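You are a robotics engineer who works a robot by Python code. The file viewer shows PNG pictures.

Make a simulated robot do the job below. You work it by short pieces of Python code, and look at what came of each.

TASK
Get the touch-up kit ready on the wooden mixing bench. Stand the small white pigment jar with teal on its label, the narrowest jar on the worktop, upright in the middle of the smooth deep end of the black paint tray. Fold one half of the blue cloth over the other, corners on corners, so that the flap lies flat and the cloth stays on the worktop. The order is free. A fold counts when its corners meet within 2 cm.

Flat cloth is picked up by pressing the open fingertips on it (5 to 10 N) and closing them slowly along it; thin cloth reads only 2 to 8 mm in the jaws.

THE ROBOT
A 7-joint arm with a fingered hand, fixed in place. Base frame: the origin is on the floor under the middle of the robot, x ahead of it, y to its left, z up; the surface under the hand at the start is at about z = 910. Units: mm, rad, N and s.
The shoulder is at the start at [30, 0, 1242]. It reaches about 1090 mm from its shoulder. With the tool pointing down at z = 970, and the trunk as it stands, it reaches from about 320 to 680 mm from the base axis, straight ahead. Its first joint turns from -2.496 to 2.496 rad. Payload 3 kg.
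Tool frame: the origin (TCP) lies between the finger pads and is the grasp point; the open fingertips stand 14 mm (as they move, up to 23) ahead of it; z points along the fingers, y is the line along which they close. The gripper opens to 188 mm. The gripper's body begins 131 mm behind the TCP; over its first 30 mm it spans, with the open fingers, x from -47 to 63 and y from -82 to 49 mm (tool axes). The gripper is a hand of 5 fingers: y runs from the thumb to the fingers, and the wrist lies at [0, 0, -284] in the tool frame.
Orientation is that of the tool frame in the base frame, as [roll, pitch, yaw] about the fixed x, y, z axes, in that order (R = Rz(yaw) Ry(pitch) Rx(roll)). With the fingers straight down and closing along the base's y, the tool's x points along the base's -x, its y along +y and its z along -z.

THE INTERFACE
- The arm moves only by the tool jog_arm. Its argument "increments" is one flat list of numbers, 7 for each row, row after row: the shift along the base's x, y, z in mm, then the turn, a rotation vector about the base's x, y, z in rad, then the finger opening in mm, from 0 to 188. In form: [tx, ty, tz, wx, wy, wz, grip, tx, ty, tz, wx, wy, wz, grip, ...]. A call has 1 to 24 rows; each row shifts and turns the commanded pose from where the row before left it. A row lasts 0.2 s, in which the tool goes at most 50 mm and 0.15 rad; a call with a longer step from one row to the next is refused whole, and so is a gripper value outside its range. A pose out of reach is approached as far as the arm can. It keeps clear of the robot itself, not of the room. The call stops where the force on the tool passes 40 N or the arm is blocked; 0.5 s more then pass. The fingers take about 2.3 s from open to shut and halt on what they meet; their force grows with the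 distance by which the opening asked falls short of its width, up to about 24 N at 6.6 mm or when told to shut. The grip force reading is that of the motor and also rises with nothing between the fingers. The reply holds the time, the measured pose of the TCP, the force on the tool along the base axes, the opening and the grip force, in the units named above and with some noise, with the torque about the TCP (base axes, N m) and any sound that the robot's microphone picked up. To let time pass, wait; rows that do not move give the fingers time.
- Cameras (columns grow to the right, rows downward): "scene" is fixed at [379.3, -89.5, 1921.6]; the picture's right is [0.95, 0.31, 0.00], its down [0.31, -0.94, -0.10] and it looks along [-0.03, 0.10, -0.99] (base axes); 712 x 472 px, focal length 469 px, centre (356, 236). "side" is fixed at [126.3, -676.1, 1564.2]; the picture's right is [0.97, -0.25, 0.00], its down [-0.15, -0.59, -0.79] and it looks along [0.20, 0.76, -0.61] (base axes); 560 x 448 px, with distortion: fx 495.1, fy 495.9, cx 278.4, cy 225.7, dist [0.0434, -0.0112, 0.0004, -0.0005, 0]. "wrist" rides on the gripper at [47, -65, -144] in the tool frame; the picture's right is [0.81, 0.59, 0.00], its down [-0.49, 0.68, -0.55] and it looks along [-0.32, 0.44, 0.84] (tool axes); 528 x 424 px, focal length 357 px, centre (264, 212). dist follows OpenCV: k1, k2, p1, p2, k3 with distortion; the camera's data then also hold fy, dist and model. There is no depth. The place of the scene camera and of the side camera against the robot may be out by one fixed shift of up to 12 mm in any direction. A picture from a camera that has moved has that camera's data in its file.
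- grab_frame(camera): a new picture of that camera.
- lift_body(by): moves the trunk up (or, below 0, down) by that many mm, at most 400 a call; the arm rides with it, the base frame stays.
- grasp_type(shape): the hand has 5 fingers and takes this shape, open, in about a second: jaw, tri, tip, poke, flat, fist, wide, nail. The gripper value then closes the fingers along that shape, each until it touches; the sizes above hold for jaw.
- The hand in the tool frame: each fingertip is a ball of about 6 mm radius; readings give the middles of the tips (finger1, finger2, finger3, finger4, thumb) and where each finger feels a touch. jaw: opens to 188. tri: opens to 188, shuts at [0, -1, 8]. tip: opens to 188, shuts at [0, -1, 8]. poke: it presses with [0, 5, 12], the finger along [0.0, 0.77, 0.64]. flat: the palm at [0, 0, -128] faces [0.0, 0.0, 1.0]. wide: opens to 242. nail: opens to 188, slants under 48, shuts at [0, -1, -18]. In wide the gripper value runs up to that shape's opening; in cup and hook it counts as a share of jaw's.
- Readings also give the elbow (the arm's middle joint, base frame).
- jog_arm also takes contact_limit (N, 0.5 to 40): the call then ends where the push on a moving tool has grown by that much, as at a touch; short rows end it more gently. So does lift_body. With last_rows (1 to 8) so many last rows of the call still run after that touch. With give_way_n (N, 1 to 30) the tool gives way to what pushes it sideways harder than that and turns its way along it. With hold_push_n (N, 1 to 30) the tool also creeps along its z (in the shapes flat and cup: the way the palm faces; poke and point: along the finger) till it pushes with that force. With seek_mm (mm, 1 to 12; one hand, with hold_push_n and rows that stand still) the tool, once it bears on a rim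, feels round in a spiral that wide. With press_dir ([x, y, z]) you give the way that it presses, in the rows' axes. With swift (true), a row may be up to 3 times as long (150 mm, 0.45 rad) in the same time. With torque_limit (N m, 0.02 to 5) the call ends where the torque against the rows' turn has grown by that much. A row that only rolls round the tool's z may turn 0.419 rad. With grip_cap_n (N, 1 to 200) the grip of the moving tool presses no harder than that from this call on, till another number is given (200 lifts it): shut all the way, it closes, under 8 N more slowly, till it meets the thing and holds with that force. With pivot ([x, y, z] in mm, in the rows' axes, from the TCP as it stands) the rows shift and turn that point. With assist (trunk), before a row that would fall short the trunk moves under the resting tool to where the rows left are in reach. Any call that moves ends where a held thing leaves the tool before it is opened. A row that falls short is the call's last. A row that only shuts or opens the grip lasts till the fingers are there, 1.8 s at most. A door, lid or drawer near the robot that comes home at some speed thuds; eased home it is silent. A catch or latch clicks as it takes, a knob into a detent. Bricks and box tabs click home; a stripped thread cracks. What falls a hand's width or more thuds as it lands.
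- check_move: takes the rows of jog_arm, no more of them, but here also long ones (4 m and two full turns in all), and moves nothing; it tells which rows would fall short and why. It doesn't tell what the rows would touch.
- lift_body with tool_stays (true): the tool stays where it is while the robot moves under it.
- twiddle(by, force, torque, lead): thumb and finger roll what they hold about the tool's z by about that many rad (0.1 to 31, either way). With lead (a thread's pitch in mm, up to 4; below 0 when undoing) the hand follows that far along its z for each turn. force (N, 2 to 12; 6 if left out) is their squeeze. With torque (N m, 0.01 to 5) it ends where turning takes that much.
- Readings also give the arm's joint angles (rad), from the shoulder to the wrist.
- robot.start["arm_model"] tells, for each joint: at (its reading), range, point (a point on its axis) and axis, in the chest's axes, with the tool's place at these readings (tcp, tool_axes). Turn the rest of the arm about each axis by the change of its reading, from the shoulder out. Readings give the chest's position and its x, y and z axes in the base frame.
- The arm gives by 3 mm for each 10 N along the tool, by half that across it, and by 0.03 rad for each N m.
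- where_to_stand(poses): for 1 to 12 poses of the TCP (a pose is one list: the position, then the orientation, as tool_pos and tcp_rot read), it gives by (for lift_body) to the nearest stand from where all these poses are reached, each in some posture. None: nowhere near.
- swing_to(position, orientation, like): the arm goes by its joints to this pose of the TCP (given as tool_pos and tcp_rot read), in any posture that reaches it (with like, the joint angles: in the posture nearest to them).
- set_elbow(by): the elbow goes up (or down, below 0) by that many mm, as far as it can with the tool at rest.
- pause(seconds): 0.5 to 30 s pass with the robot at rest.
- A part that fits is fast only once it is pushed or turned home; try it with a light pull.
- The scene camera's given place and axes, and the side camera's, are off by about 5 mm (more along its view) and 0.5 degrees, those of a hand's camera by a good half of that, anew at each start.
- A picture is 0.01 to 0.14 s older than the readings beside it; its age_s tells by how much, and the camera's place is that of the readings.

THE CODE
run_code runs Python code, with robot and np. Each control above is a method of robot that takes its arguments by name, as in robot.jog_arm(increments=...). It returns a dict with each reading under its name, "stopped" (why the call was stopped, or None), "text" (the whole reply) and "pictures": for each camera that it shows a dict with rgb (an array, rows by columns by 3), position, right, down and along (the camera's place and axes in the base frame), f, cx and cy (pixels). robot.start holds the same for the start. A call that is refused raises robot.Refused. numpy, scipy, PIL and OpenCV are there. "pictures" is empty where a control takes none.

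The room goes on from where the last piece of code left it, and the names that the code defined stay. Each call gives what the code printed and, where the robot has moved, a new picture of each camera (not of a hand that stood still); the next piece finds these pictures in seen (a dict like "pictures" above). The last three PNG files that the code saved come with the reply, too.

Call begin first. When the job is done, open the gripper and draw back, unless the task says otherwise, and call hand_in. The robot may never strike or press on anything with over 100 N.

Request:
begin()

```text
The code runs in /workdir/runs/start0.
time_s: 0.0
tool_pos: [475.2, 289.6, 1177.4]
tcp_rot: [-3.141, -0.001, -3.141]
contact_force: [0.0, 0.2, 0.1]
ft_torque: [0.0, 0.03, -0.02]
opening: 187.8
gripper_force: 0.0
shape: jaw
fingertips: [[94.5, -30.3, 8.6], [58.9, 81.0, 8.1], [-59.0, 81.5, 7.9], [-95.5, -31.8, 7.9], [0.0, -100.4, 8.3]]
joint angles: [-0.623, 0.269, 0.037, 0.278, -0.054, 0.408, -0.983]
elbow: [325.5, 191.2, 1599.0]
trunk travel left (down, up): [-350.0, 140.0]
chest position: [-0.4, 0.9, 1325.5]
chest axes: [[1.0, 0.0, 0.0], [0.0, 1.0, 0.0], [0.0, 0.0, 1.0]]
at 0 s; pictures: scene, wrist, side
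```

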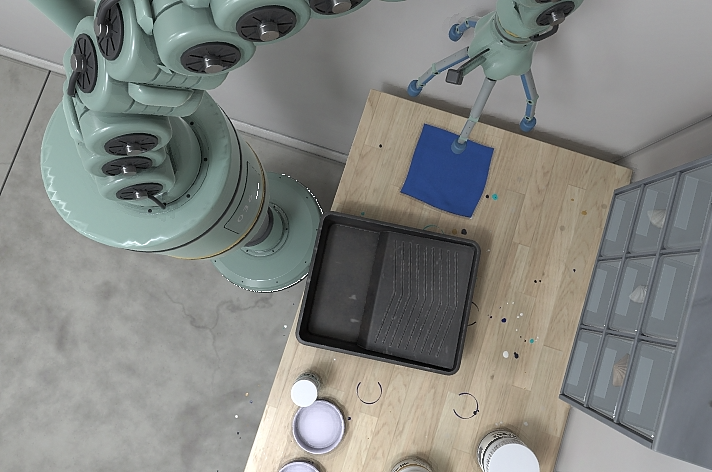

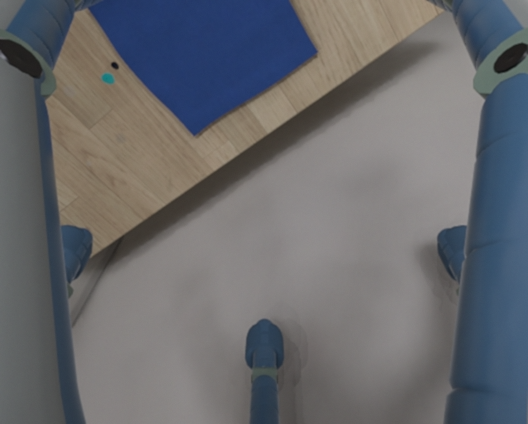

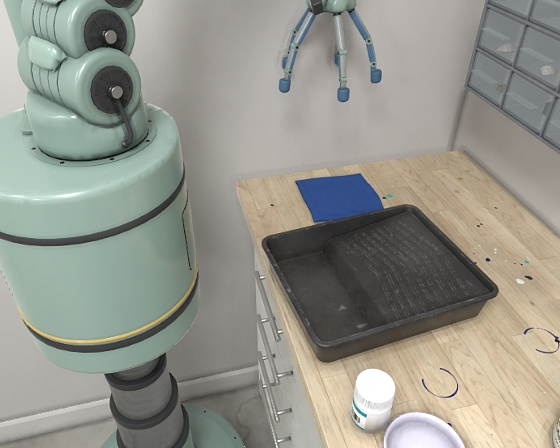

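```python
import cv2, json
from PIL import Image
s=robot.start
print(s.keys())
print(s['arm_model'])
for k,p in s['pictures'].items():
    print(k,{a:b for a,b in p.items() if a!='rgb'})
def save(p,name,crop=None,z=2):
    im=p['rgb'] if isinstance(p,dict) else p
    im=Image.fromarray(np.asarray(im).astype(np.uint8))
    if crop: im=im.crop(crop)
    im=im.resize((int(im.width*z),int(im.height*z)),Image.BICUBIC); im.save(name)
save(s['pictures']['scene'],'a.png',(230,60,660,472),2.5)
save(s['pictures']['side'],'b.png',(220,130,560,448),3)
```

```text
dict_keys(['stopped', 'text', 'time_s', 'tool_pos', 'tcp_rot', 'contact_force', 'ft_torque', 'opening', 'gripper_force', 'shape', 'fingertips', 'joint angles', 'elbow', 'trunk travel left (down, up)', 'chest position', 'chest axes', 'pictures', 'arm_model'])
{'at': [-0.62238, 0.26948, 0.03665, 0.27733, -0.05376, 0.40771, -0.98262], 'range': [[-2.46091, 2.46091], [-0.41888, 0.64577], [-0.62832, 0.62832], [-0.29671, 0.64577], [-2.86234, 2.86234], [-0.68068, 0.68068], [-3.00197, 3.00197]], 'point': [[30.0, 0.0, -85.0], [68.4, 27.6, 110.4], [140.9, 76.8, 194.1], [326.1, 190.7, 272.1], [373.6, 222.2, 251.4], [474.4, 289.4, 135.0], [474.4, 289.4, 75.0]], 'axis': [[0.0, 0.0, -1.0], [-1.7487, 2.4376, 0.0], [1.1221, 0.805, -1.4467], [-2.1531, 3.365, 0.2024], [0.7825, 0.5212, -0.3408], [-1.663, 2.4969, 0.0002], [-0.0002, -0.0001, -1.0]], 'slides': [False, False, False, False, False, False, False], 'tcp': [474.3, 289.4, -148.8], 'tool_axes': [[-1.0, 0.0006, 0.0002], [0.0006, 1.0, -0.0001], [-0.0002, -0.0001, -1.0]]}
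scene {'position': array([ 379.3,  -89.5, 1921.6]), 'right': array([0.9497, 0.3132, 0.    ]), 'down': array([ 0.3115, -0.9446, -0.1035]), 'along': array([-0.0324,  0.0983, -0.9946]), 'f': 468.9, 'cx': 356.0, 'cy': 236.0, 'age_s': 0.089}
wrist {'position': array([ 427.6,  223.4, 1321.1]), 'right': array([-0.8089,  0.588 ,  0.003 ]), 'down': array([0.4944, 0.6773, 0.5449]), 'along': array([ 0.3184,  0.4422, -0.8385]), 'f': 356.6, 'cx': 264.0, 'cy': 212.0, 'age_s': 0.026}
side {'position': array([ 126.3, -676.1, 1564.2]), 'right': array([ 0.9689, -0.2476,  0.    ]), 'down': array([-0.152 , -0.5948, -0.7894]), 'along': array([ 0.1955,  0.7648, -0.6139]), 'f': 495.1, 'cx': 278.4, 'cy': 225.7, 'fy': 495.9, 'dist': array([ 0.0434, -0.0112,  0.0004, -0.0005,  0.    ]), 'model': 'radial', 'age_s': 0.1}
at 0 s; pictures: a.png, b.png
```

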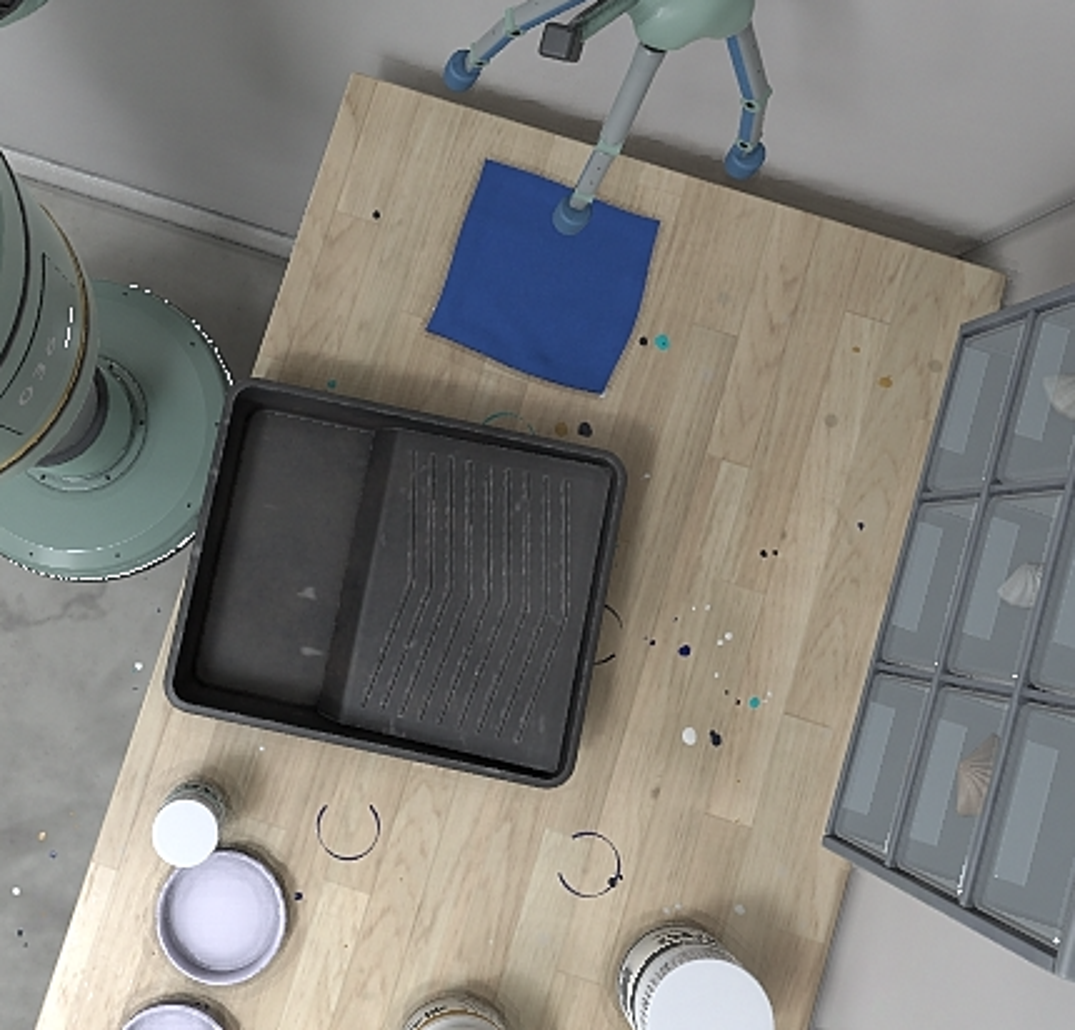

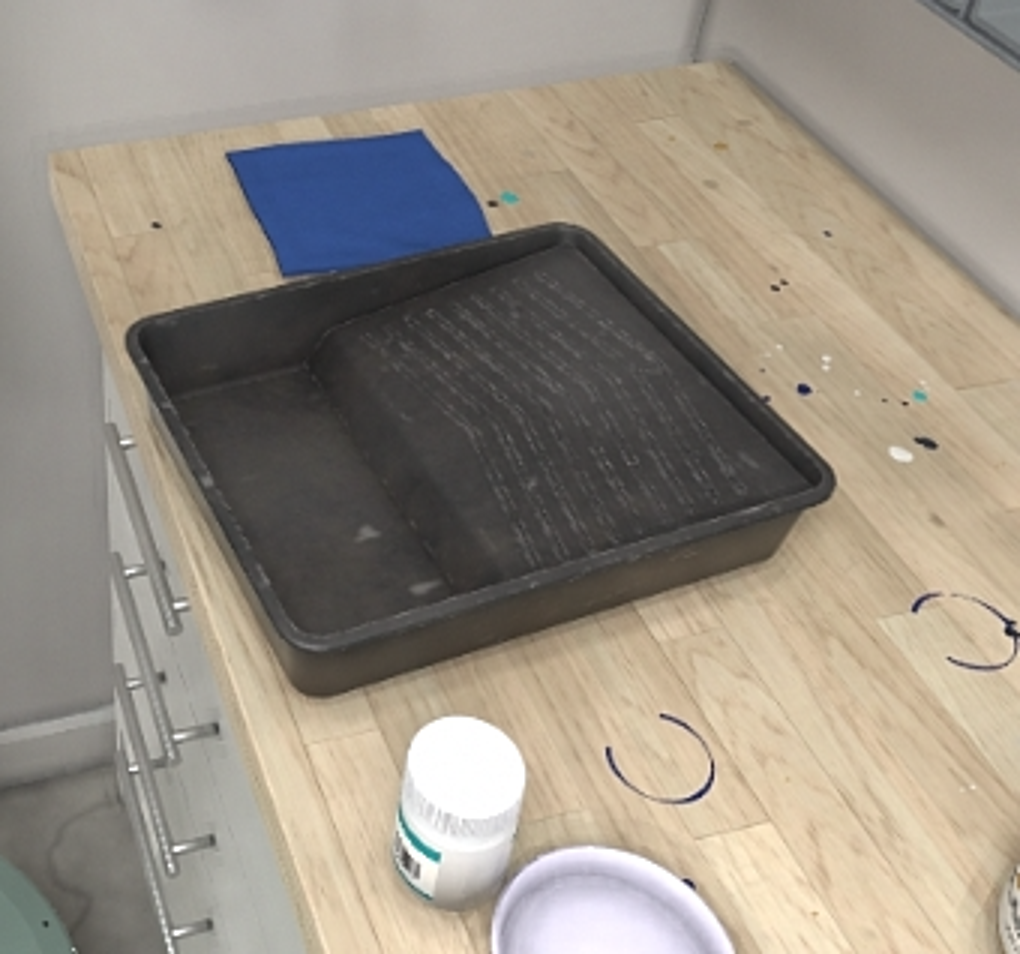

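```python
from scipy.spatial.transform import Rotation as Rot
np.set_printoptions(precision=1,suppress=True,linewidth=160)
def ray(p,u,v):
    fy=p.get('fy',p['f'])
    if 'dist' in p:
        K=np.array([[p['f'],0,p['cx']],[0,fy,p['cy']],[0,0,1]])
        x,y=cv2.undistortPoints(np.array([[[u,v]]],float),K,np.array(p['dist'],float))[0,0]
    else:
        x=(u-p['cx'])/p['f']; y=(v-p['cy'])/fy
    d=np.array(p['along'])+x*np.array(p['right'])+y*np.array(p['down'])
    return np.array(p['position'],float),d/np.linalg.norm(d)
def onz(p,u,v,z=910):
    o,d=ray(p,u,v); return o+d*(z-o[2])/d[2]
def proj(p,X):
    d=np.array(X,float)-p['position']
    x=d@p['right']/(d@p['along']); y=d@p['down']/(d@p['along'])
    if 'dist' in p:
        k1,k2,p1,p2,k3=p['dist']; r2=x*x+y*y; f=1+k1*r2+k2*r2*r2+k3*r2**3
        x,y=x*f+2*p1*x*y+p2*(r2+2*x*x), y*f+p1*(r2+2*y*y)+2*p2*x*y
    return np.array([p['cx']+p['f']*x,p['cy']+p.get('fy',p['f'])*y])
def tri(obs):
    A=np.zeros((3,3));b=np.zeros(3);R=[]
    for p,u,v in obs:
        o,d=ray(p,u,v);M=np.eye(3)-np.outer(d,d);A+=M;b+=M@o;R.append((o,M))
    X=np.linalg.solve(A,b)
    return X,[round(float(np.linalg.norm(M@(X-o))),1) for o,M in R]
P0=s['pictures']; sc,sd,wr=P0['scene'],P0['side'],P0['wrist']
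A=lambda x,y:(230+x/2.5-0.3,60+y/2.5-0.3)
B=lambda x,y:(220+x/3-.33,130+y/3-.33)
print('cloth')
for a in [(486,159),(660,221),(603,394),(427,330)]: print(onz(sc,*A(*a)))
for b in [(226,153),(421,130),(283,276)]: print(onz(sd,*B(*b)))
for w in [(318,53),(195,137)]: print(onz(wr,*w))
print(tri([(sc,*A(486,159)),(sd,*B(226,153)),(wr,318,53)]))
print(tri([(sc,*A(660,221)),(sd,*B(421,130)),(wr,195,137)]))
print('teal dot',tri([(sc,*A(662,342)),(sd,*B(510,198)),(wr,108,78)]))
print('table corner',tri([(sc,*A(354,73)),(sd,*B(48,153))]))
print('white dot',tri([(sc,*A(689,736)),(sd,*B(901,454))]))
print('jar top',tri([(sc,*A(185,832)),(sd,*B(466,765))]))
print('tray corners')
for a,b in [((240,385),(132,326)),((622,460),(572,226)),((566,780),(832,488)),((172,700),(303,645))]: print(tri([(sc,*A(*a)),(sd,*B(*b))]))
print('spots',tri([(sc,*A(308,593)),(sd,*B(367,533))]),tri([(sc,*A(311,651)),(sd,*B(425,587))]))
print('dish',onz(sc,*A(222,916),930), onz(sc,*A(158,916),930),onz(sc,*A(287,916),930))
print(onz(sc,*A(153,832),1000),onz(sc,*A(218,832),1000))
```

```text
cloth
[411.3 297.3 910. ]
[574.4 291.6 910. ]
[571.2 127.8 910. ]
[408.4 133.7 910. ]
[418.  301.7 910. ]
[584.3 295.3 910. ]
[413.2 133.5 910. ]
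[418.3 310.6 910. ]
[587.5 303.6 910. ]
(array([416.2, 305.3, 906.5]), [7.8, 3.0, 6.2])
(array([582.3, 297.6, 908.9]), [8.9, 2.8, 7.7])
teal dot (array([615.5, 192.4, 905. ]), [7.7, 2.3, 6.4])
table corner (array([276.4, 334.8, 912.2]), [1.2, 1.2])
white dot (array([ 729.3, -131.3,  906.5]), [3.9, 3.9])
jar top (array([ 349.8, -320.5,  981.9]), [2.1, 2.1])
tray corners
(array([276.5,  27.7, 975.2]), [1.1, 1.1])
(array([593.5,  66.4, 969. ]), [3.4, 3.4])
(array([ 625.5, -192.2,  962.4]), [2.6, 2.6])
(array([ 305. , -229.4,  968.4]), [0.7, 0.7])
spots (array([ 383.2, -117. ,  910.9]), [2.3, 2.3]) (array([ 401.1, -162.9,  909.7]), [2.5, 2.5])
dish [ 396.5 -385.8  930. ] [ 346.9 -402.1  930. ] [ 446.8 -369.2  930. ]
[ 325.3 -322.7 1000. ] [ 372.5 -307.2 1000. ]
at 0 s; pictures: none, as the robot has not moved
```

```python
last={'r':s}
def RR(r=None):
    r=r or last['r']; return Rot.from_euler('xyz',r['tcp_rot'])
def Rdown(yaw):  # yaw 0 = start orientation
    return Rot.from_euler('z',yaw)*Rot.from_euler('xyz',[np.pi,0,np.pi])
cmd={'p':np.array(s['tool_pos'],float),'R':Rdown(0),'g':188.}
def show(r):
    print({k:r[k] for k in ['time_s','tool_pos','tcp_rot','contact_force','opening','gripper_force','stopped'] if k in r})
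def rows_to(p=None,R=None,g=None,step=40,rstep=0.12,n=None,p0=None,R0=None,g0=None):
    p0=cmd['p'] if p0 is None else np.array(p0,float); R0=cmd['R'] if R0 is None else R0; g0=cmd['g'] if g0 is None else g0
    p=p0 if p is None else np.array(p,float); R=R0 if R is None else R; g=g0 if g is None else g
    dv=(R*R0.inv()).as_rotvec(); dp=p-p0
    if n is None: n=max(1,int(np.ceil(max(np.linalg.norm(dp)/step,np.linalg.norm(dv)/rstep))))
    return [[*(dp/n),*(dv/n),g] for i in range(n)],p,R,g
def jog(rows,**kw):
    r=robot.jog_arm(increments=[float(x) for row in rows for x in row],**kw); last['r']=r; return r
def sync():
    r=last['r']; cmd['p']=np.array(r['tool_pos'],float); cmd['R']=RR(r)
def move(p=None,R=None,g=None,step=40,rstep=0.12,n=None,quiet=False,**kw):
    rows,p,R,g=rows_to(p,R,g,step,rstep,n)
    for i in range(0,len(rows),24):
        r=jog(rows[i:i+24],**kw)
        if r['stopped']: break
    cmd['g']=g
    if r['stopped'] or np.linalg.norm(np.array(r['tool_pos'])-p)>6:
        print('NOT THERE',r['text']); sync()
    else: cmd['p']=p; cmd['R']=R
    if not quiet: show(r)
    return r
def check(p=None,R=None,g=None):
    rows,p,R,g=rows_to(p,R,g,n=8)
    r=robot.check_move(increments=[float(x) for row in rows for x in row]); print(r['text']); return r
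check([450,-250,1200]); check([450,-250,1200],Rdown(-np.pi/2))
r=move([460,100,1200]); print(r['text'])
V1={c:robot.grab_frame(camera=c) for c in ['wrist','scene','side']}
print(V1['wrist'].keys())
```

```text
every row is in reach
fingertips at the last pose, as now bent (base frame): [[354.0, -282.0, 1192.0], [391.0, -170.0, 1192.0], [509.0, -170.0, 1192.0], [544.0, -282.0, 1192.0], [449.0, -351.0, 1192.0]]
every row is in reach
fingertips at the last pose, as now bent (base frame): [[419.0, -156.0, 1192.0], [531.0, -192.0, 1192.0], [530.0, -310.0, 1192.0], [418.0, -346.0, 1192.0], [350.0, -251.0, 1192.0]]
{'time_s': 1.6, 'tool_pos': [458.0, 100.6, 1198.9], 'tcp_rot': [3.139, -0.001, 3.141], 'contact_force': [-0.3, 0.5, 0.5], 'opening': 187.8, 'gripper_force': 0.1, 'stopped': None}
time_s: 1.6
tool_pos: [458.0, 100.6, 1198.9]
tcp_rot: [3.139, -0.001, 3.141]
contact_force: [-0.3, 0.5, 0.5]
ft_torque: [-0.01, 0.0, -0.02]
opening: 187.8
gripper_force: 0.1
shape: jaw
fingertips: [[94.5, -30.3, 8.6], [58.9, 81.0, 8.1], [-59.0, 81.5, 7.9], [-95.5, -31.8, 7.9], [0.0, -100.4, 8.3]]
joint angles: [-0.34, 0.162, 0.126, 0.403, -0.255, 0.347, -1.22]
elbow: [308.5, 45.7, 1645.1]
joints allow a turn about the tool's z of: [4.712, -1.92]
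trunk travel left (down, up): [-350.0, 140.0]
chest position: [-0.4, 1.3, 1325.5]
chest axes: [[1.0, 0.0, 0.0], [0.0, 1.0, -0.0003], [0.0, 0.0003, 1.0]]
dict_keys(['stopped', 'text', 'taken', 'pictures'])
at 2 s; pictures: scene, wrist, side
```

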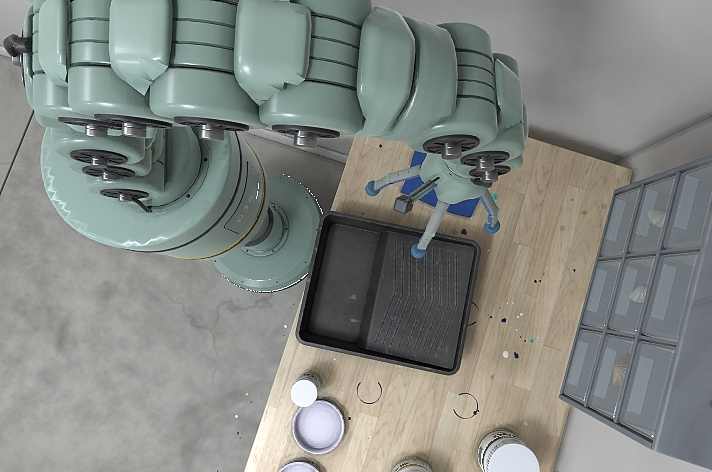

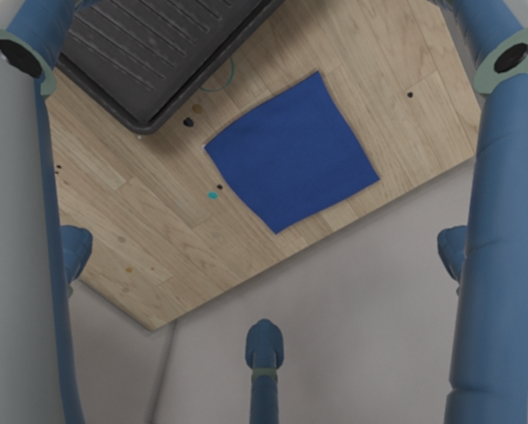

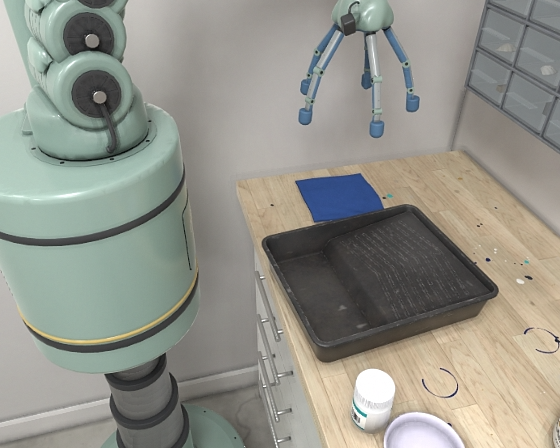

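```python
def grab(cs=('wrist','scene','side')):
    return {c:robot.grab_frame(camera=c)['pictures'][c] for c in cs}
V1={c:V1[c]['pictures'][c] for c in V1}
r=move([400,-80,1200],Rdown(-0.9)); V2=grab()
r=move([400,-260,1200],Rdown(-1.9)); V3=grab(); print(r['text'])
save(V2['wrist'],'a.png');save(V3['wrist'],'b.png')
```

```text
{'time_s': 3.8, 'tool_pos': [398.7, -80.2, 1200.5], 'tcp_rot': [-3.141, 0.003, 2.241], 'contact_force': [-0.8, 0.5, -0.5], 'opening': 187.8, 'gripper_force': 0.0, 'stopped': None}
{'time_s': 6.1, 'tool_pos': [398.8, -260.1, 1200.2], 'tcp_rot': [-3.138, -0.004, 1.236], 'contact_force': [-0.5, 0.5, 0.8], 'opening': 187.8, 'gripper_force': 0.1, 'stopped': None}
time_s: 6.1
tool_pos: [398.8, -260.1, 1200.2]
tcp_rot: [-3.138, -0.004, 1.236]
contact_force: [-0.5, 0.5, 0.8]
ft_torque: [-0.01, 0.0, -0.03]
opening: 187.8
gripper_force: 0.1
shape: jaw
fingertips: [[94.5, -30.3, 8.6], [58.9, 81.0, 8.1], [-59.0, 81.5, 7.9], [-95.5, -31.8, 7.9], [0.0, -100.4, 8.3]]
joint angles: [0.576, 0.176, 0.042, 0.387, -0.079, 0.354, -0.246]
elbow: [262.7, -170.7, 1644.0]
joints allow a turn about the tool's z of: [3.491, -2.967]
trunk travel left (down, up): [-350.0, 140.0]
chest position: [-0.5, 1.3, 1325.5]
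chest axes: [[1.0, 0.0, 0.0001], [0.0, 1.0, -0.0003], [-0.0001, 0.0003, 1.0]]
at 6 s; pictures: scene, wrist, side, a.png, b.png
```

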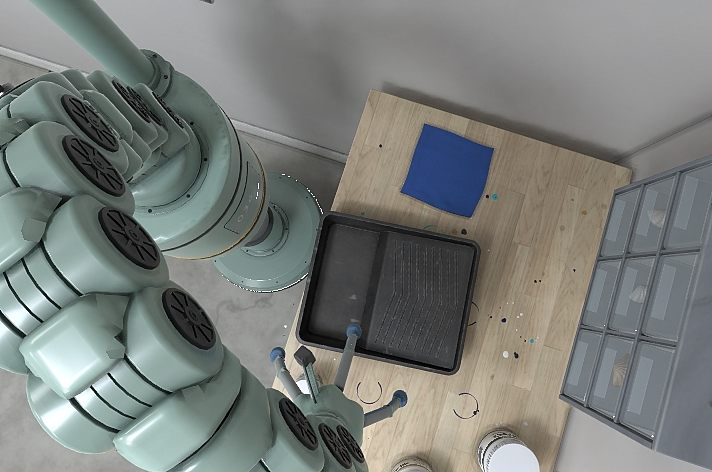

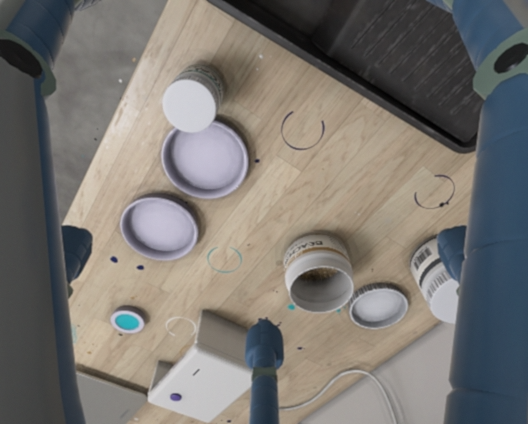

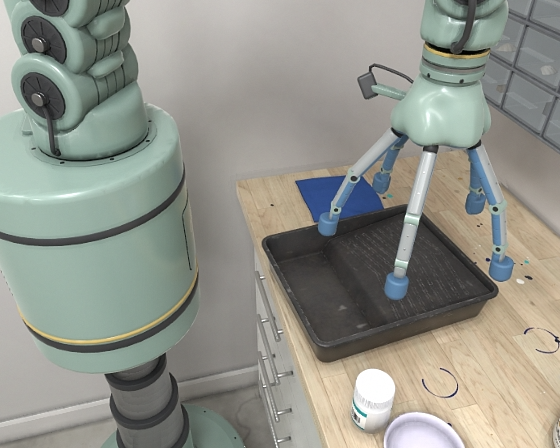

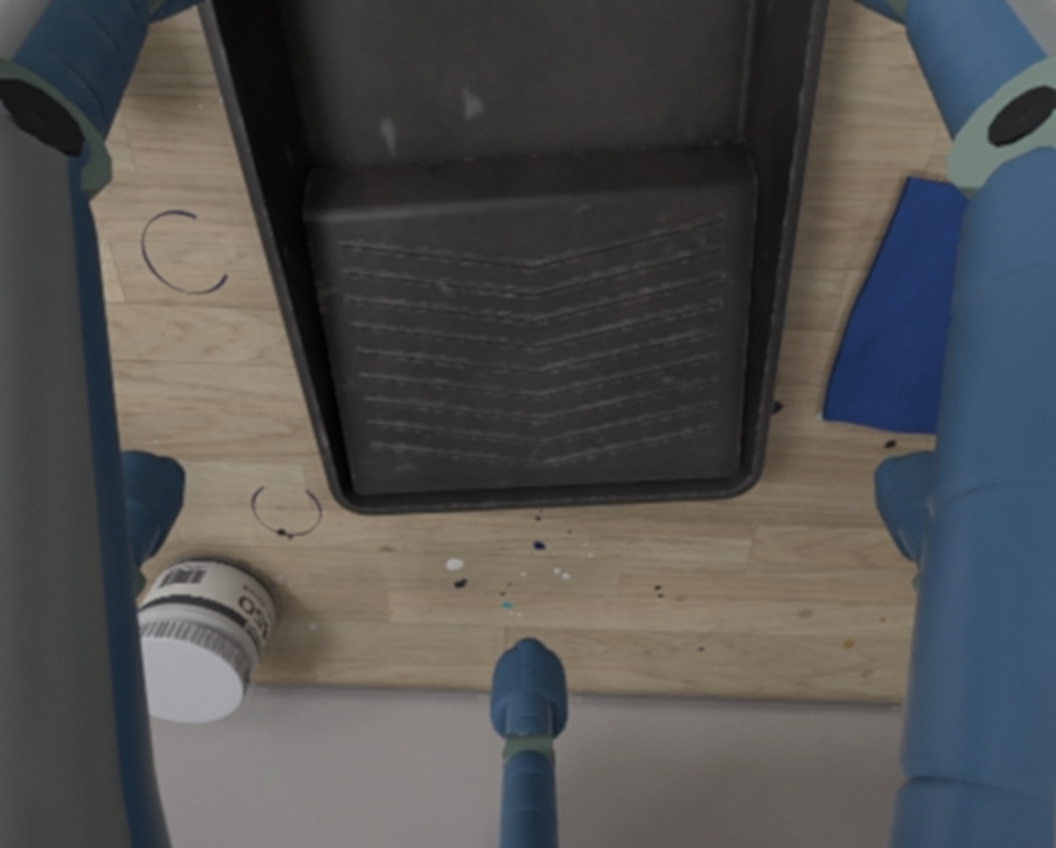

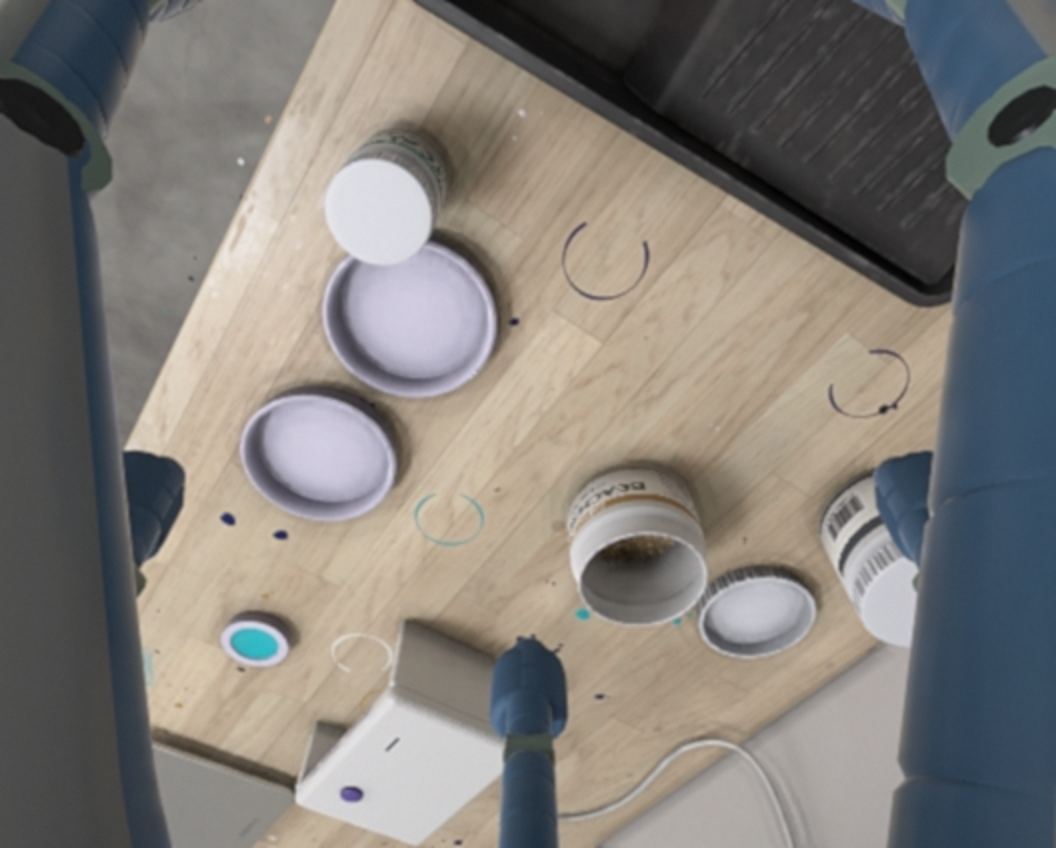

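```python
r=move([365,-300,1120],Rdown(-1.9)); V4=grab()
r=move([345,-330,1120],Rdown(-0.6)); V5=grab()
r=move([345,-130,1150],Rdown(-0.6)); V6=grab()
save(V4['wrist'],'a.png');save(V5['wrist'],'b.png');save(V6['wrist'],'c.png')
```

```text
{'time_s': 7.3, 'tool_pos': [362.5, -297.8, 1119.9], 'tcp_rot': [-3.138, -0.004, 1.238], 'contact_force': [-1.1, -0.5, 0.5], 'opening': 187.8, 'gripper_force': 0.0, 'stopped': None}
{'time_s': 9.9, 'tool_pos': [345.6, -329.5, 1119.0], 'tcp_rot': [3.139, 0.001, 2.544], 'contact_force': [-0.4, -0.5, -0.1], 'opening': 187.8, 'gripper_force': 0.0, 'stopped': None}
{'time_s': 11.5, 'tool_pos': [343.1, -129.9, 1149.9], 'tcp_rot': [-3.138, 0.002, 2.539], 'contact_force': [0.5, -0.3, 0.9], 'opening': 187.8, 'gripper_force': 0.0, 'stopped': None}
at 12 s; pictures: scene, wrist, side, a.png, b.png, c.png
```

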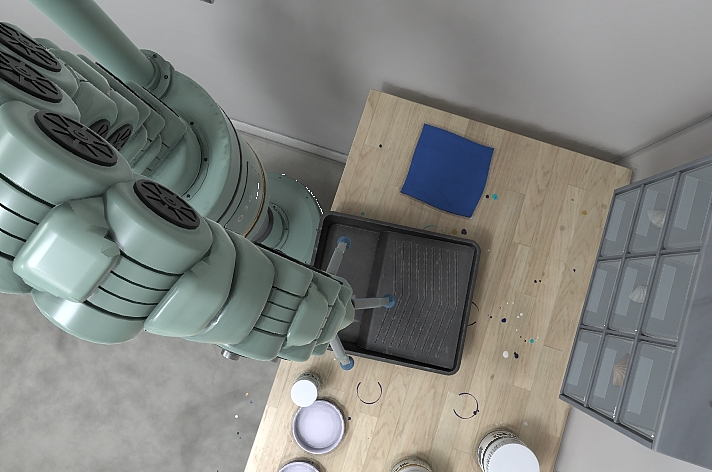

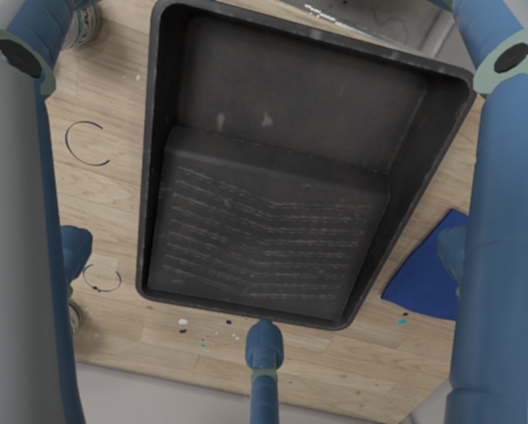

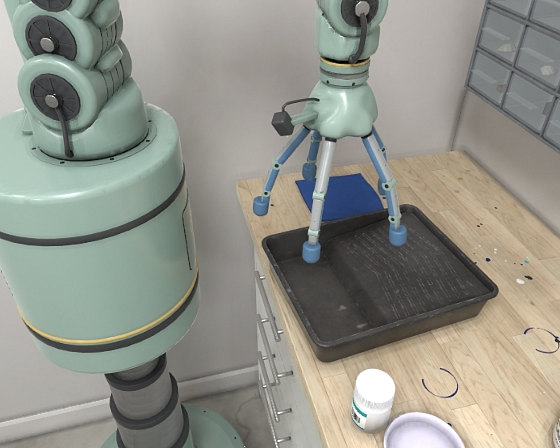

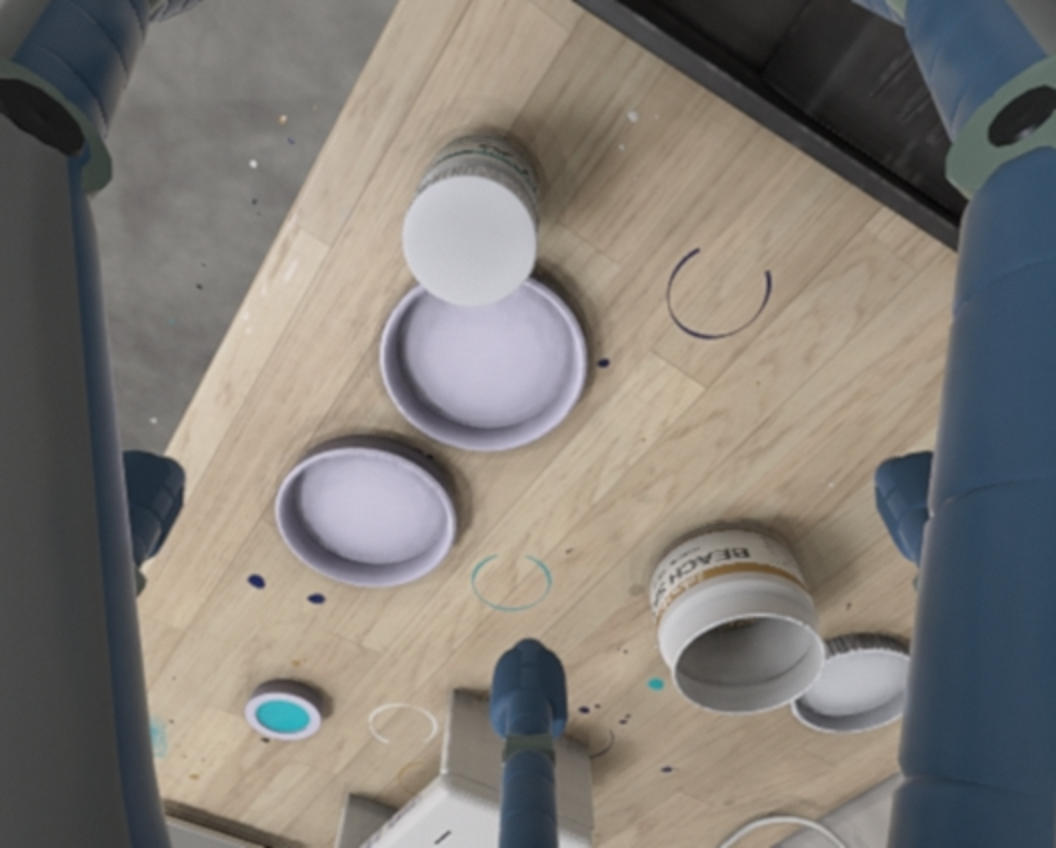

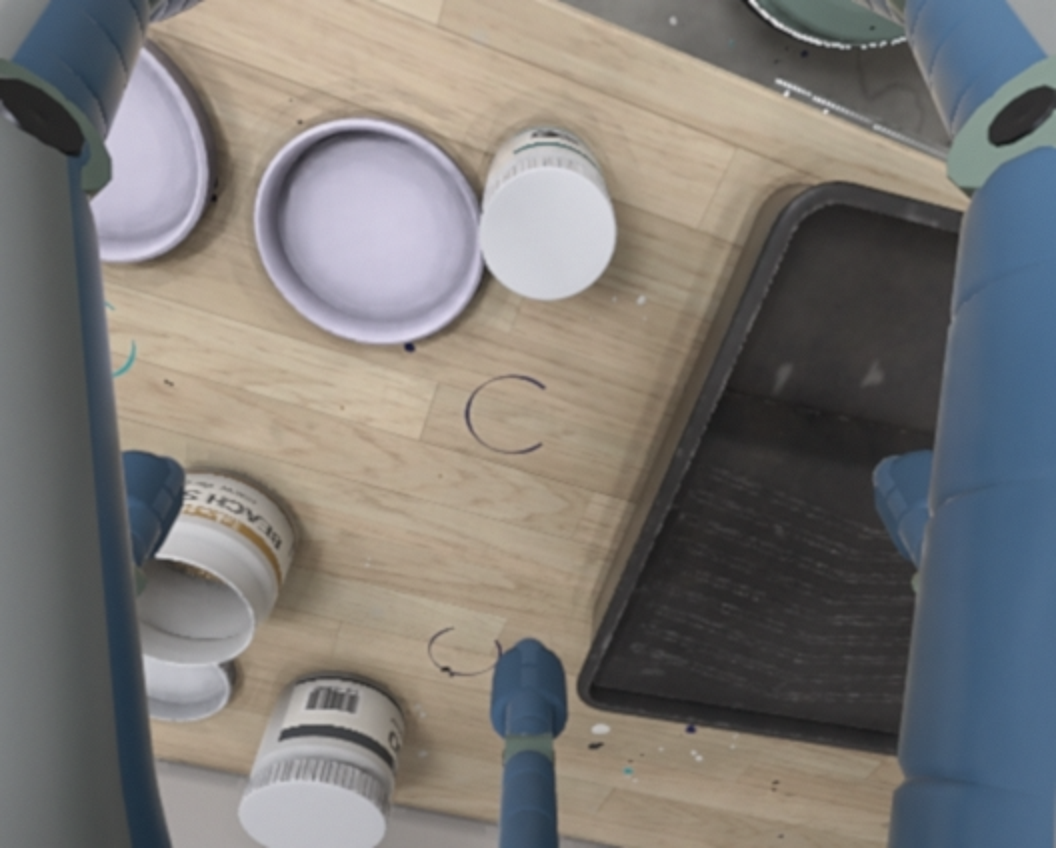

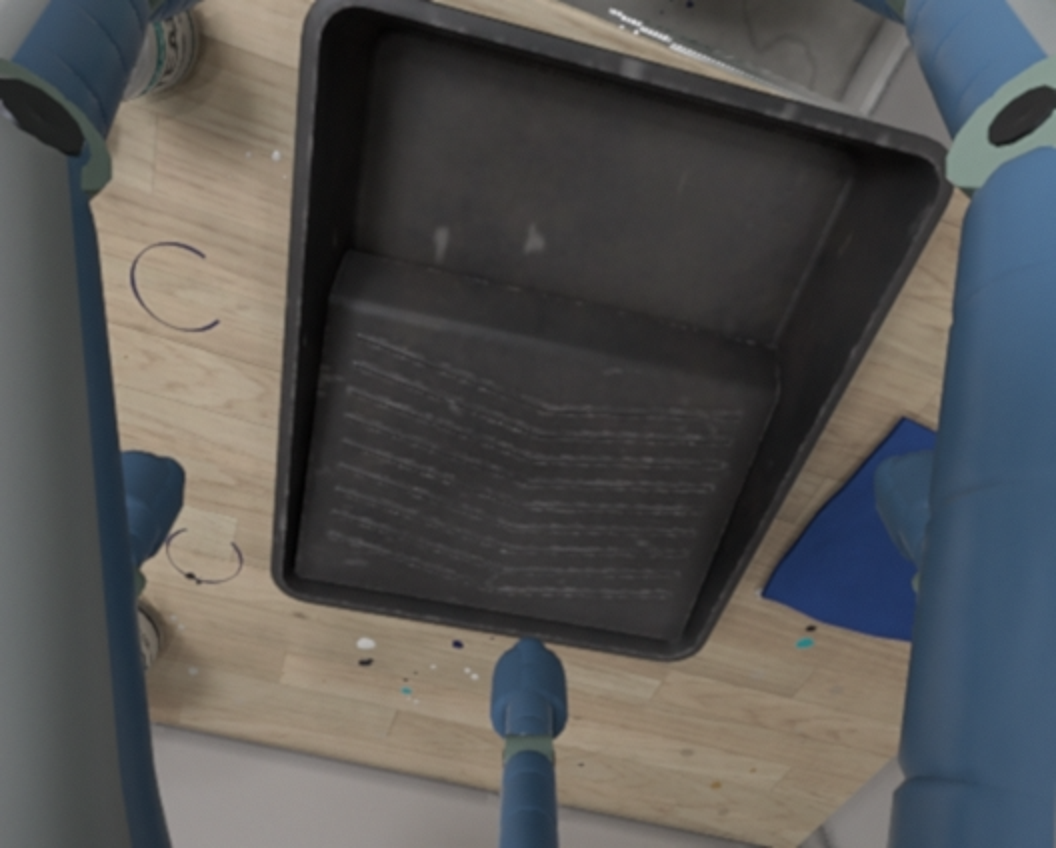

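```python
H=lambda x,y:(x/2-.25,y/2-.25)
w1,w2,w3,w4,w5,w6=[V['wrist'] for V in (V1,V2,V3,V4,V5,V6)]
print('jar top',tri([(w3,*H(380,211)),(w4,*H(470,240)),(w5,*H(548,232))]))
print('dark dot by dish',tri([(w3,*H(514,322)),(w4,*H(603,363)),(w5,*H(409,347))]))
print('small white dot',tri([(w3,*H(521,113)),(w4,*H(632,117)),(w5,*H(641,300)),(w6,*H(276,155))]))
print('big white dot',tri([(w2,*H(455,565)),(w5,*H(600,729)),(w6,*H(366,644))]))
print('teal',tri([(wr,108,78),(w1,213,195.5),(w6,*H(805,643))]))
print('spot',tri([(w2,*H(472,103)),(w5,*H(874,375)),(w6,*H(535,239))]))
for z in (912,915):
    c=[onz(w6,*H(*a),z) for a in [(378,32),(856,165),(775,348),(349,250)]]
    print(np.array(c),np.mean(c,0))
X,_=tri([(w3,*H(380,211)),(w4,*H(470,240)),(w5,*H(548,232))])
print([onz(w4,*H(*a),X[2]) for a in [(403,240),(537,240),(470,176),(470,305)]])
print([onz(w5,*H(*a),X[2]) for a in [(480,232),(616,232),(548,166),(548,299)]])
print('dish',tri([(w3,*H(410,316)),(w4,*H(484,360)),(w5,*H(371,230))]))
print([onz(w5,*H(*a),930) for a in [(254,230),(487,230)]])
print('rim', [onz(w6,*H(*a),968) for a in [(312,5),(945,150),(700,655),(275,592)]])
```

```text
jar top (array([ 350.3, -320.2,  991.1]), [1.0, 0.3, 1.0])
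dark dot by dish (array([ 455.7, -359.1,  919.4]), [1.5, 0.4, 1.4])
small white dot (array([ 388.6, -252.6,  917.7]), [1.3, 1.0, 1.0, 1.4])
big white dot (array([ 737.3, -128.2,  916.8]), [0.8, 0.5, 0.8])
teal (array([617.8, 196.1, 917.2]), [2.0, 1.0, 1.0])
spot (array([ 384.8, -113. ,  919.5]), [0.5, 0.3, 0.7])
[[ 317.6 -215.8  912. ]
 [ 294.6   30.5  912. ]
 [ 401.3   44.8  912. ]
 [ 426.6 -207.3  912. ]] [360.  -86.9 912. ]
[[ 317.2 -215.4  915. ]
 [ 294.4   29.   915. ]
 [ 400.2   43.2  915. ]
 [ 425.4 -206.9  915. ]] [359.3 -87.5 915. ]
[array([ 328.8, -335.7,  991.1]), array([ 371.7, -305.5,  991.1]), array([ 337.1, -300. ,  991.1]), array([ 365. , -343.6,  991.1])]
[array([ 358.3, -344.5,  991.1]), array([ 340.6, -294.9,  991.1]), array([ 326.3, -328.4,  991.1]), array([ 375.5, -309.9,  991.1])]
dish (array([ 398.5, -391.9,  924.9]), [0.5, 1.4, 1.8])
[array([ 413.4, -442.8,  930. ]), array([ 376.3, -338.9,  930. ])]
rim [array([ 309.7, -234. ,  968. ]), array([272.3,  35.9, 968. ]), array([606.7,  86.8, 968. ]), array([ 643.5, -198.8,  968. ])]
at 12 s; pictures: none, as the robot has not moved
```

```python
YJ=-0.83
r=move([350,-320,1150],Rdown(YJ),g=96)
r=move([350,-320,1030],step=25); print(r['text'])
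V7=grab()
save(V7['side'],'a.png',(280,230,480,448),4); save(V7['wrist'],'b.png')
```

```text
{'time_s': 13.2, 'tool_pos': [348.9, -321.4, 1147.3], 'tcp_rot': [3.14, 0.0, 2.312], 'contact_force': [-0.3, -0.9, 0.2], 'opening': 104.7, 'gripper_force': 6.3, 'stopped': None}
{'time_s': 14.8, 'tool_pos': [350.2, -320.2, 1032.2], 'tcp_rot': [-3.141, 0.0, 2.312], 'contact_force': [0.1, 0.3, -0.6], 'opening': 95.3, 'gripper_force': 0.2, 'stopped': None}
time_s: 14.8
tool_pos: [350.2, -320.2, 1032.2]
tcp_rot: [-3.141, 0.0, 2.312]
contact_force: [0.1, 0.3, -0.6]
ft_torque: [-0.03, -0.04, 0.01]
opening: 95.3
gripper_force: 0.2
shape: jaw
fingertips: [[50.7, -16.6, 8.2], [30.7, 42.5, 7.8], [-32.1, 43.0, 8.2], [-51.1, -17.3, 7.7], [0.1, -54.5, 7.8]]
joint angles: [0.604, 0.279, 0.232, 0.422, -0.531, 0.209, -1.258]
elbow: [255.3, -266.5, 1524.4]
joints allow a turn about the tool's z of: [4.887, -1.745]
trunk travel left (down, up): [-350.0, 140.0]
chest position: [-0.7, 1.1, 1325.5]
chest axes: [[1.0, 0.0, 0.0002], [0.0, 1.0, -0.0002], [-0.0002, 0.0002, 1.0]]
at 15 s; pictures: scene, wrist, side, a.png, b.png
```

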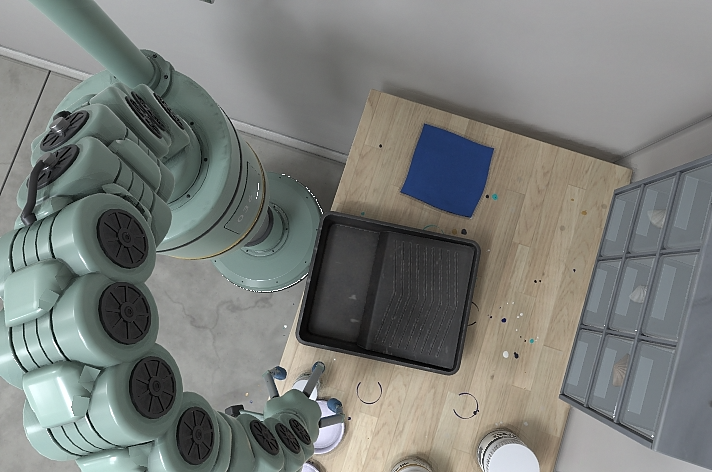

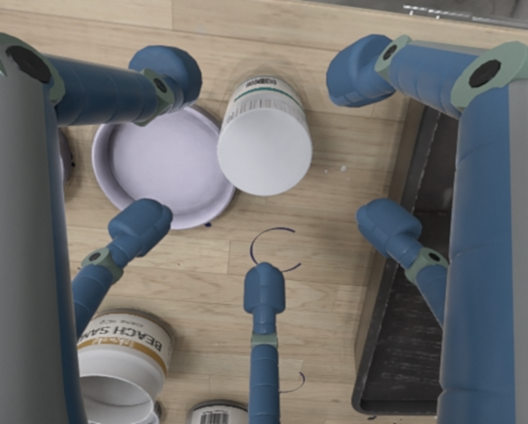

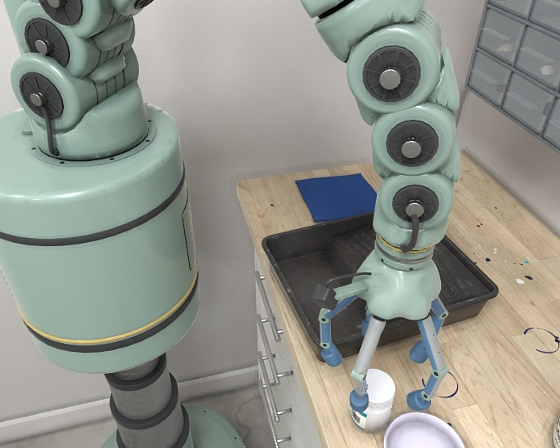

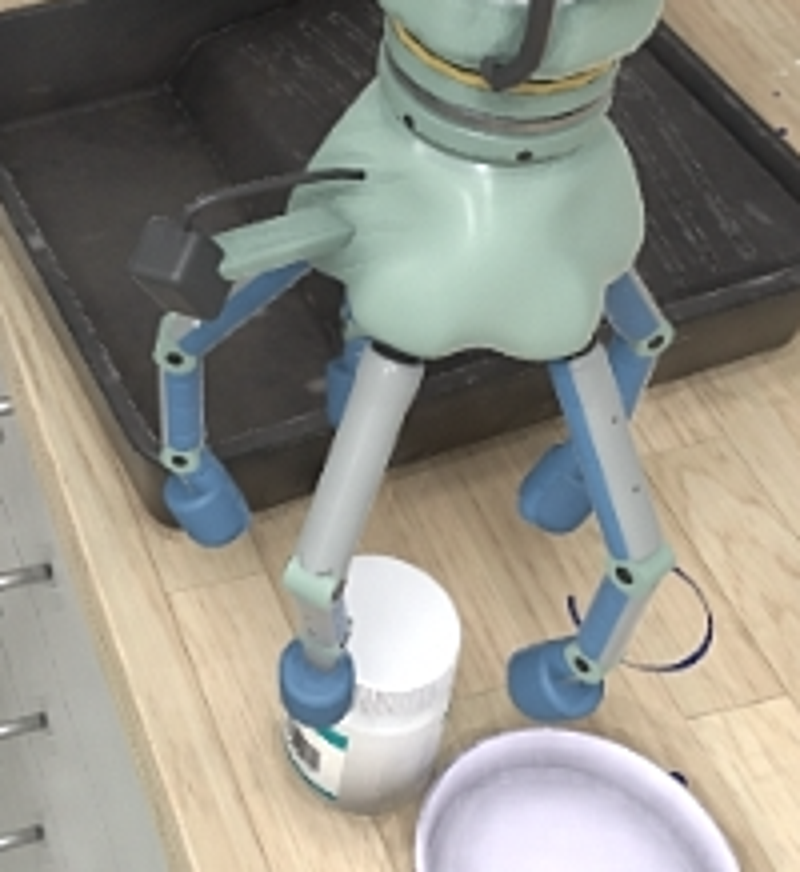

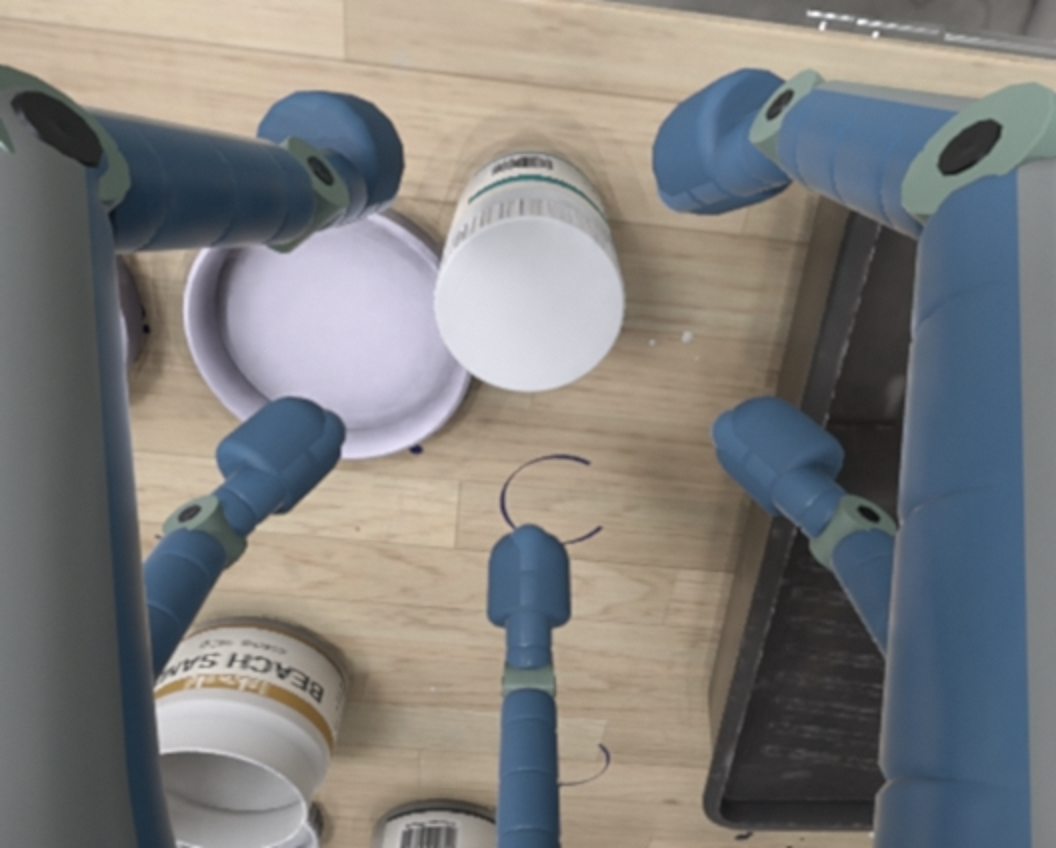

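```python
w7=V7['wrist']
print('jar top',tri([(w3,*H(380,211)),(w4,*H(470,240)),(w5,*H(548,232)),(w7,*H(529,303))]))
print(onz(w7,*H(529,303),991),onz(w7,*H(529,303),985))
r=move([350,-320.5,963],step=10,contact_limit=4); print(r['text'])
V8=grab()
save(V8['side'],'a.png',(280,230,480,448),4); save(V8['wrist'],'b.png')
```

```text
jar top (array([ 350.2, -320.3,  990.2]), [1.2, 0.6, 0.9, 0.8])
[ 349. -320.  991.] [ 351.6 -319.7  985. ]
{'time_s': 17.9, 'tool_pos': [349.3, -320.2, 963.1], 'tcp_rot': [-3.141, 0.002, 2.312], 'contact_force': [-0.8, 0.4, -0.1], 'opening': 95.3, 'gripper_force': 0.1, 'stopped': None}
time_s: 17.9
tool_pos: [349.3, -320.2, 963.1]
tcp_rot: [-3.141, 0.002, 2.312]
contact_force: [-0.8, 0.4, -0.1]
ft_torque: [0.02, -0.05, 0.01]
opening: 95.3
gripper_force: 0.1
shape: jaw
fingertips: [[50.7, -16.6, 8.2], [30.7, 42.5, 7.8], [-32.1, 43.0, 8.2], [-51.1, -17.3, 7.7], [0.1, -54.5, 7.8]]
joint angles: [0.595, 0.34, 0.234, 0.414, -0.534, 0.159, -1.26]
elbow: [275.0, -282.5, 1469.1]
joints allow a turn about the tool's z of: [4.887, -1.745]
trunk travel left (down, up): [-350.0, 140.0]
chest position: [-0.5, 1.0, 1325.5]
chest axes: [[1.0, 0.0, 0.0001], [0.0, 1.0, 0.0], [-0.0001, 0.0, 1.0]]
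at 18 s; pictures: scene, wrist, side, a.png, b.png
```

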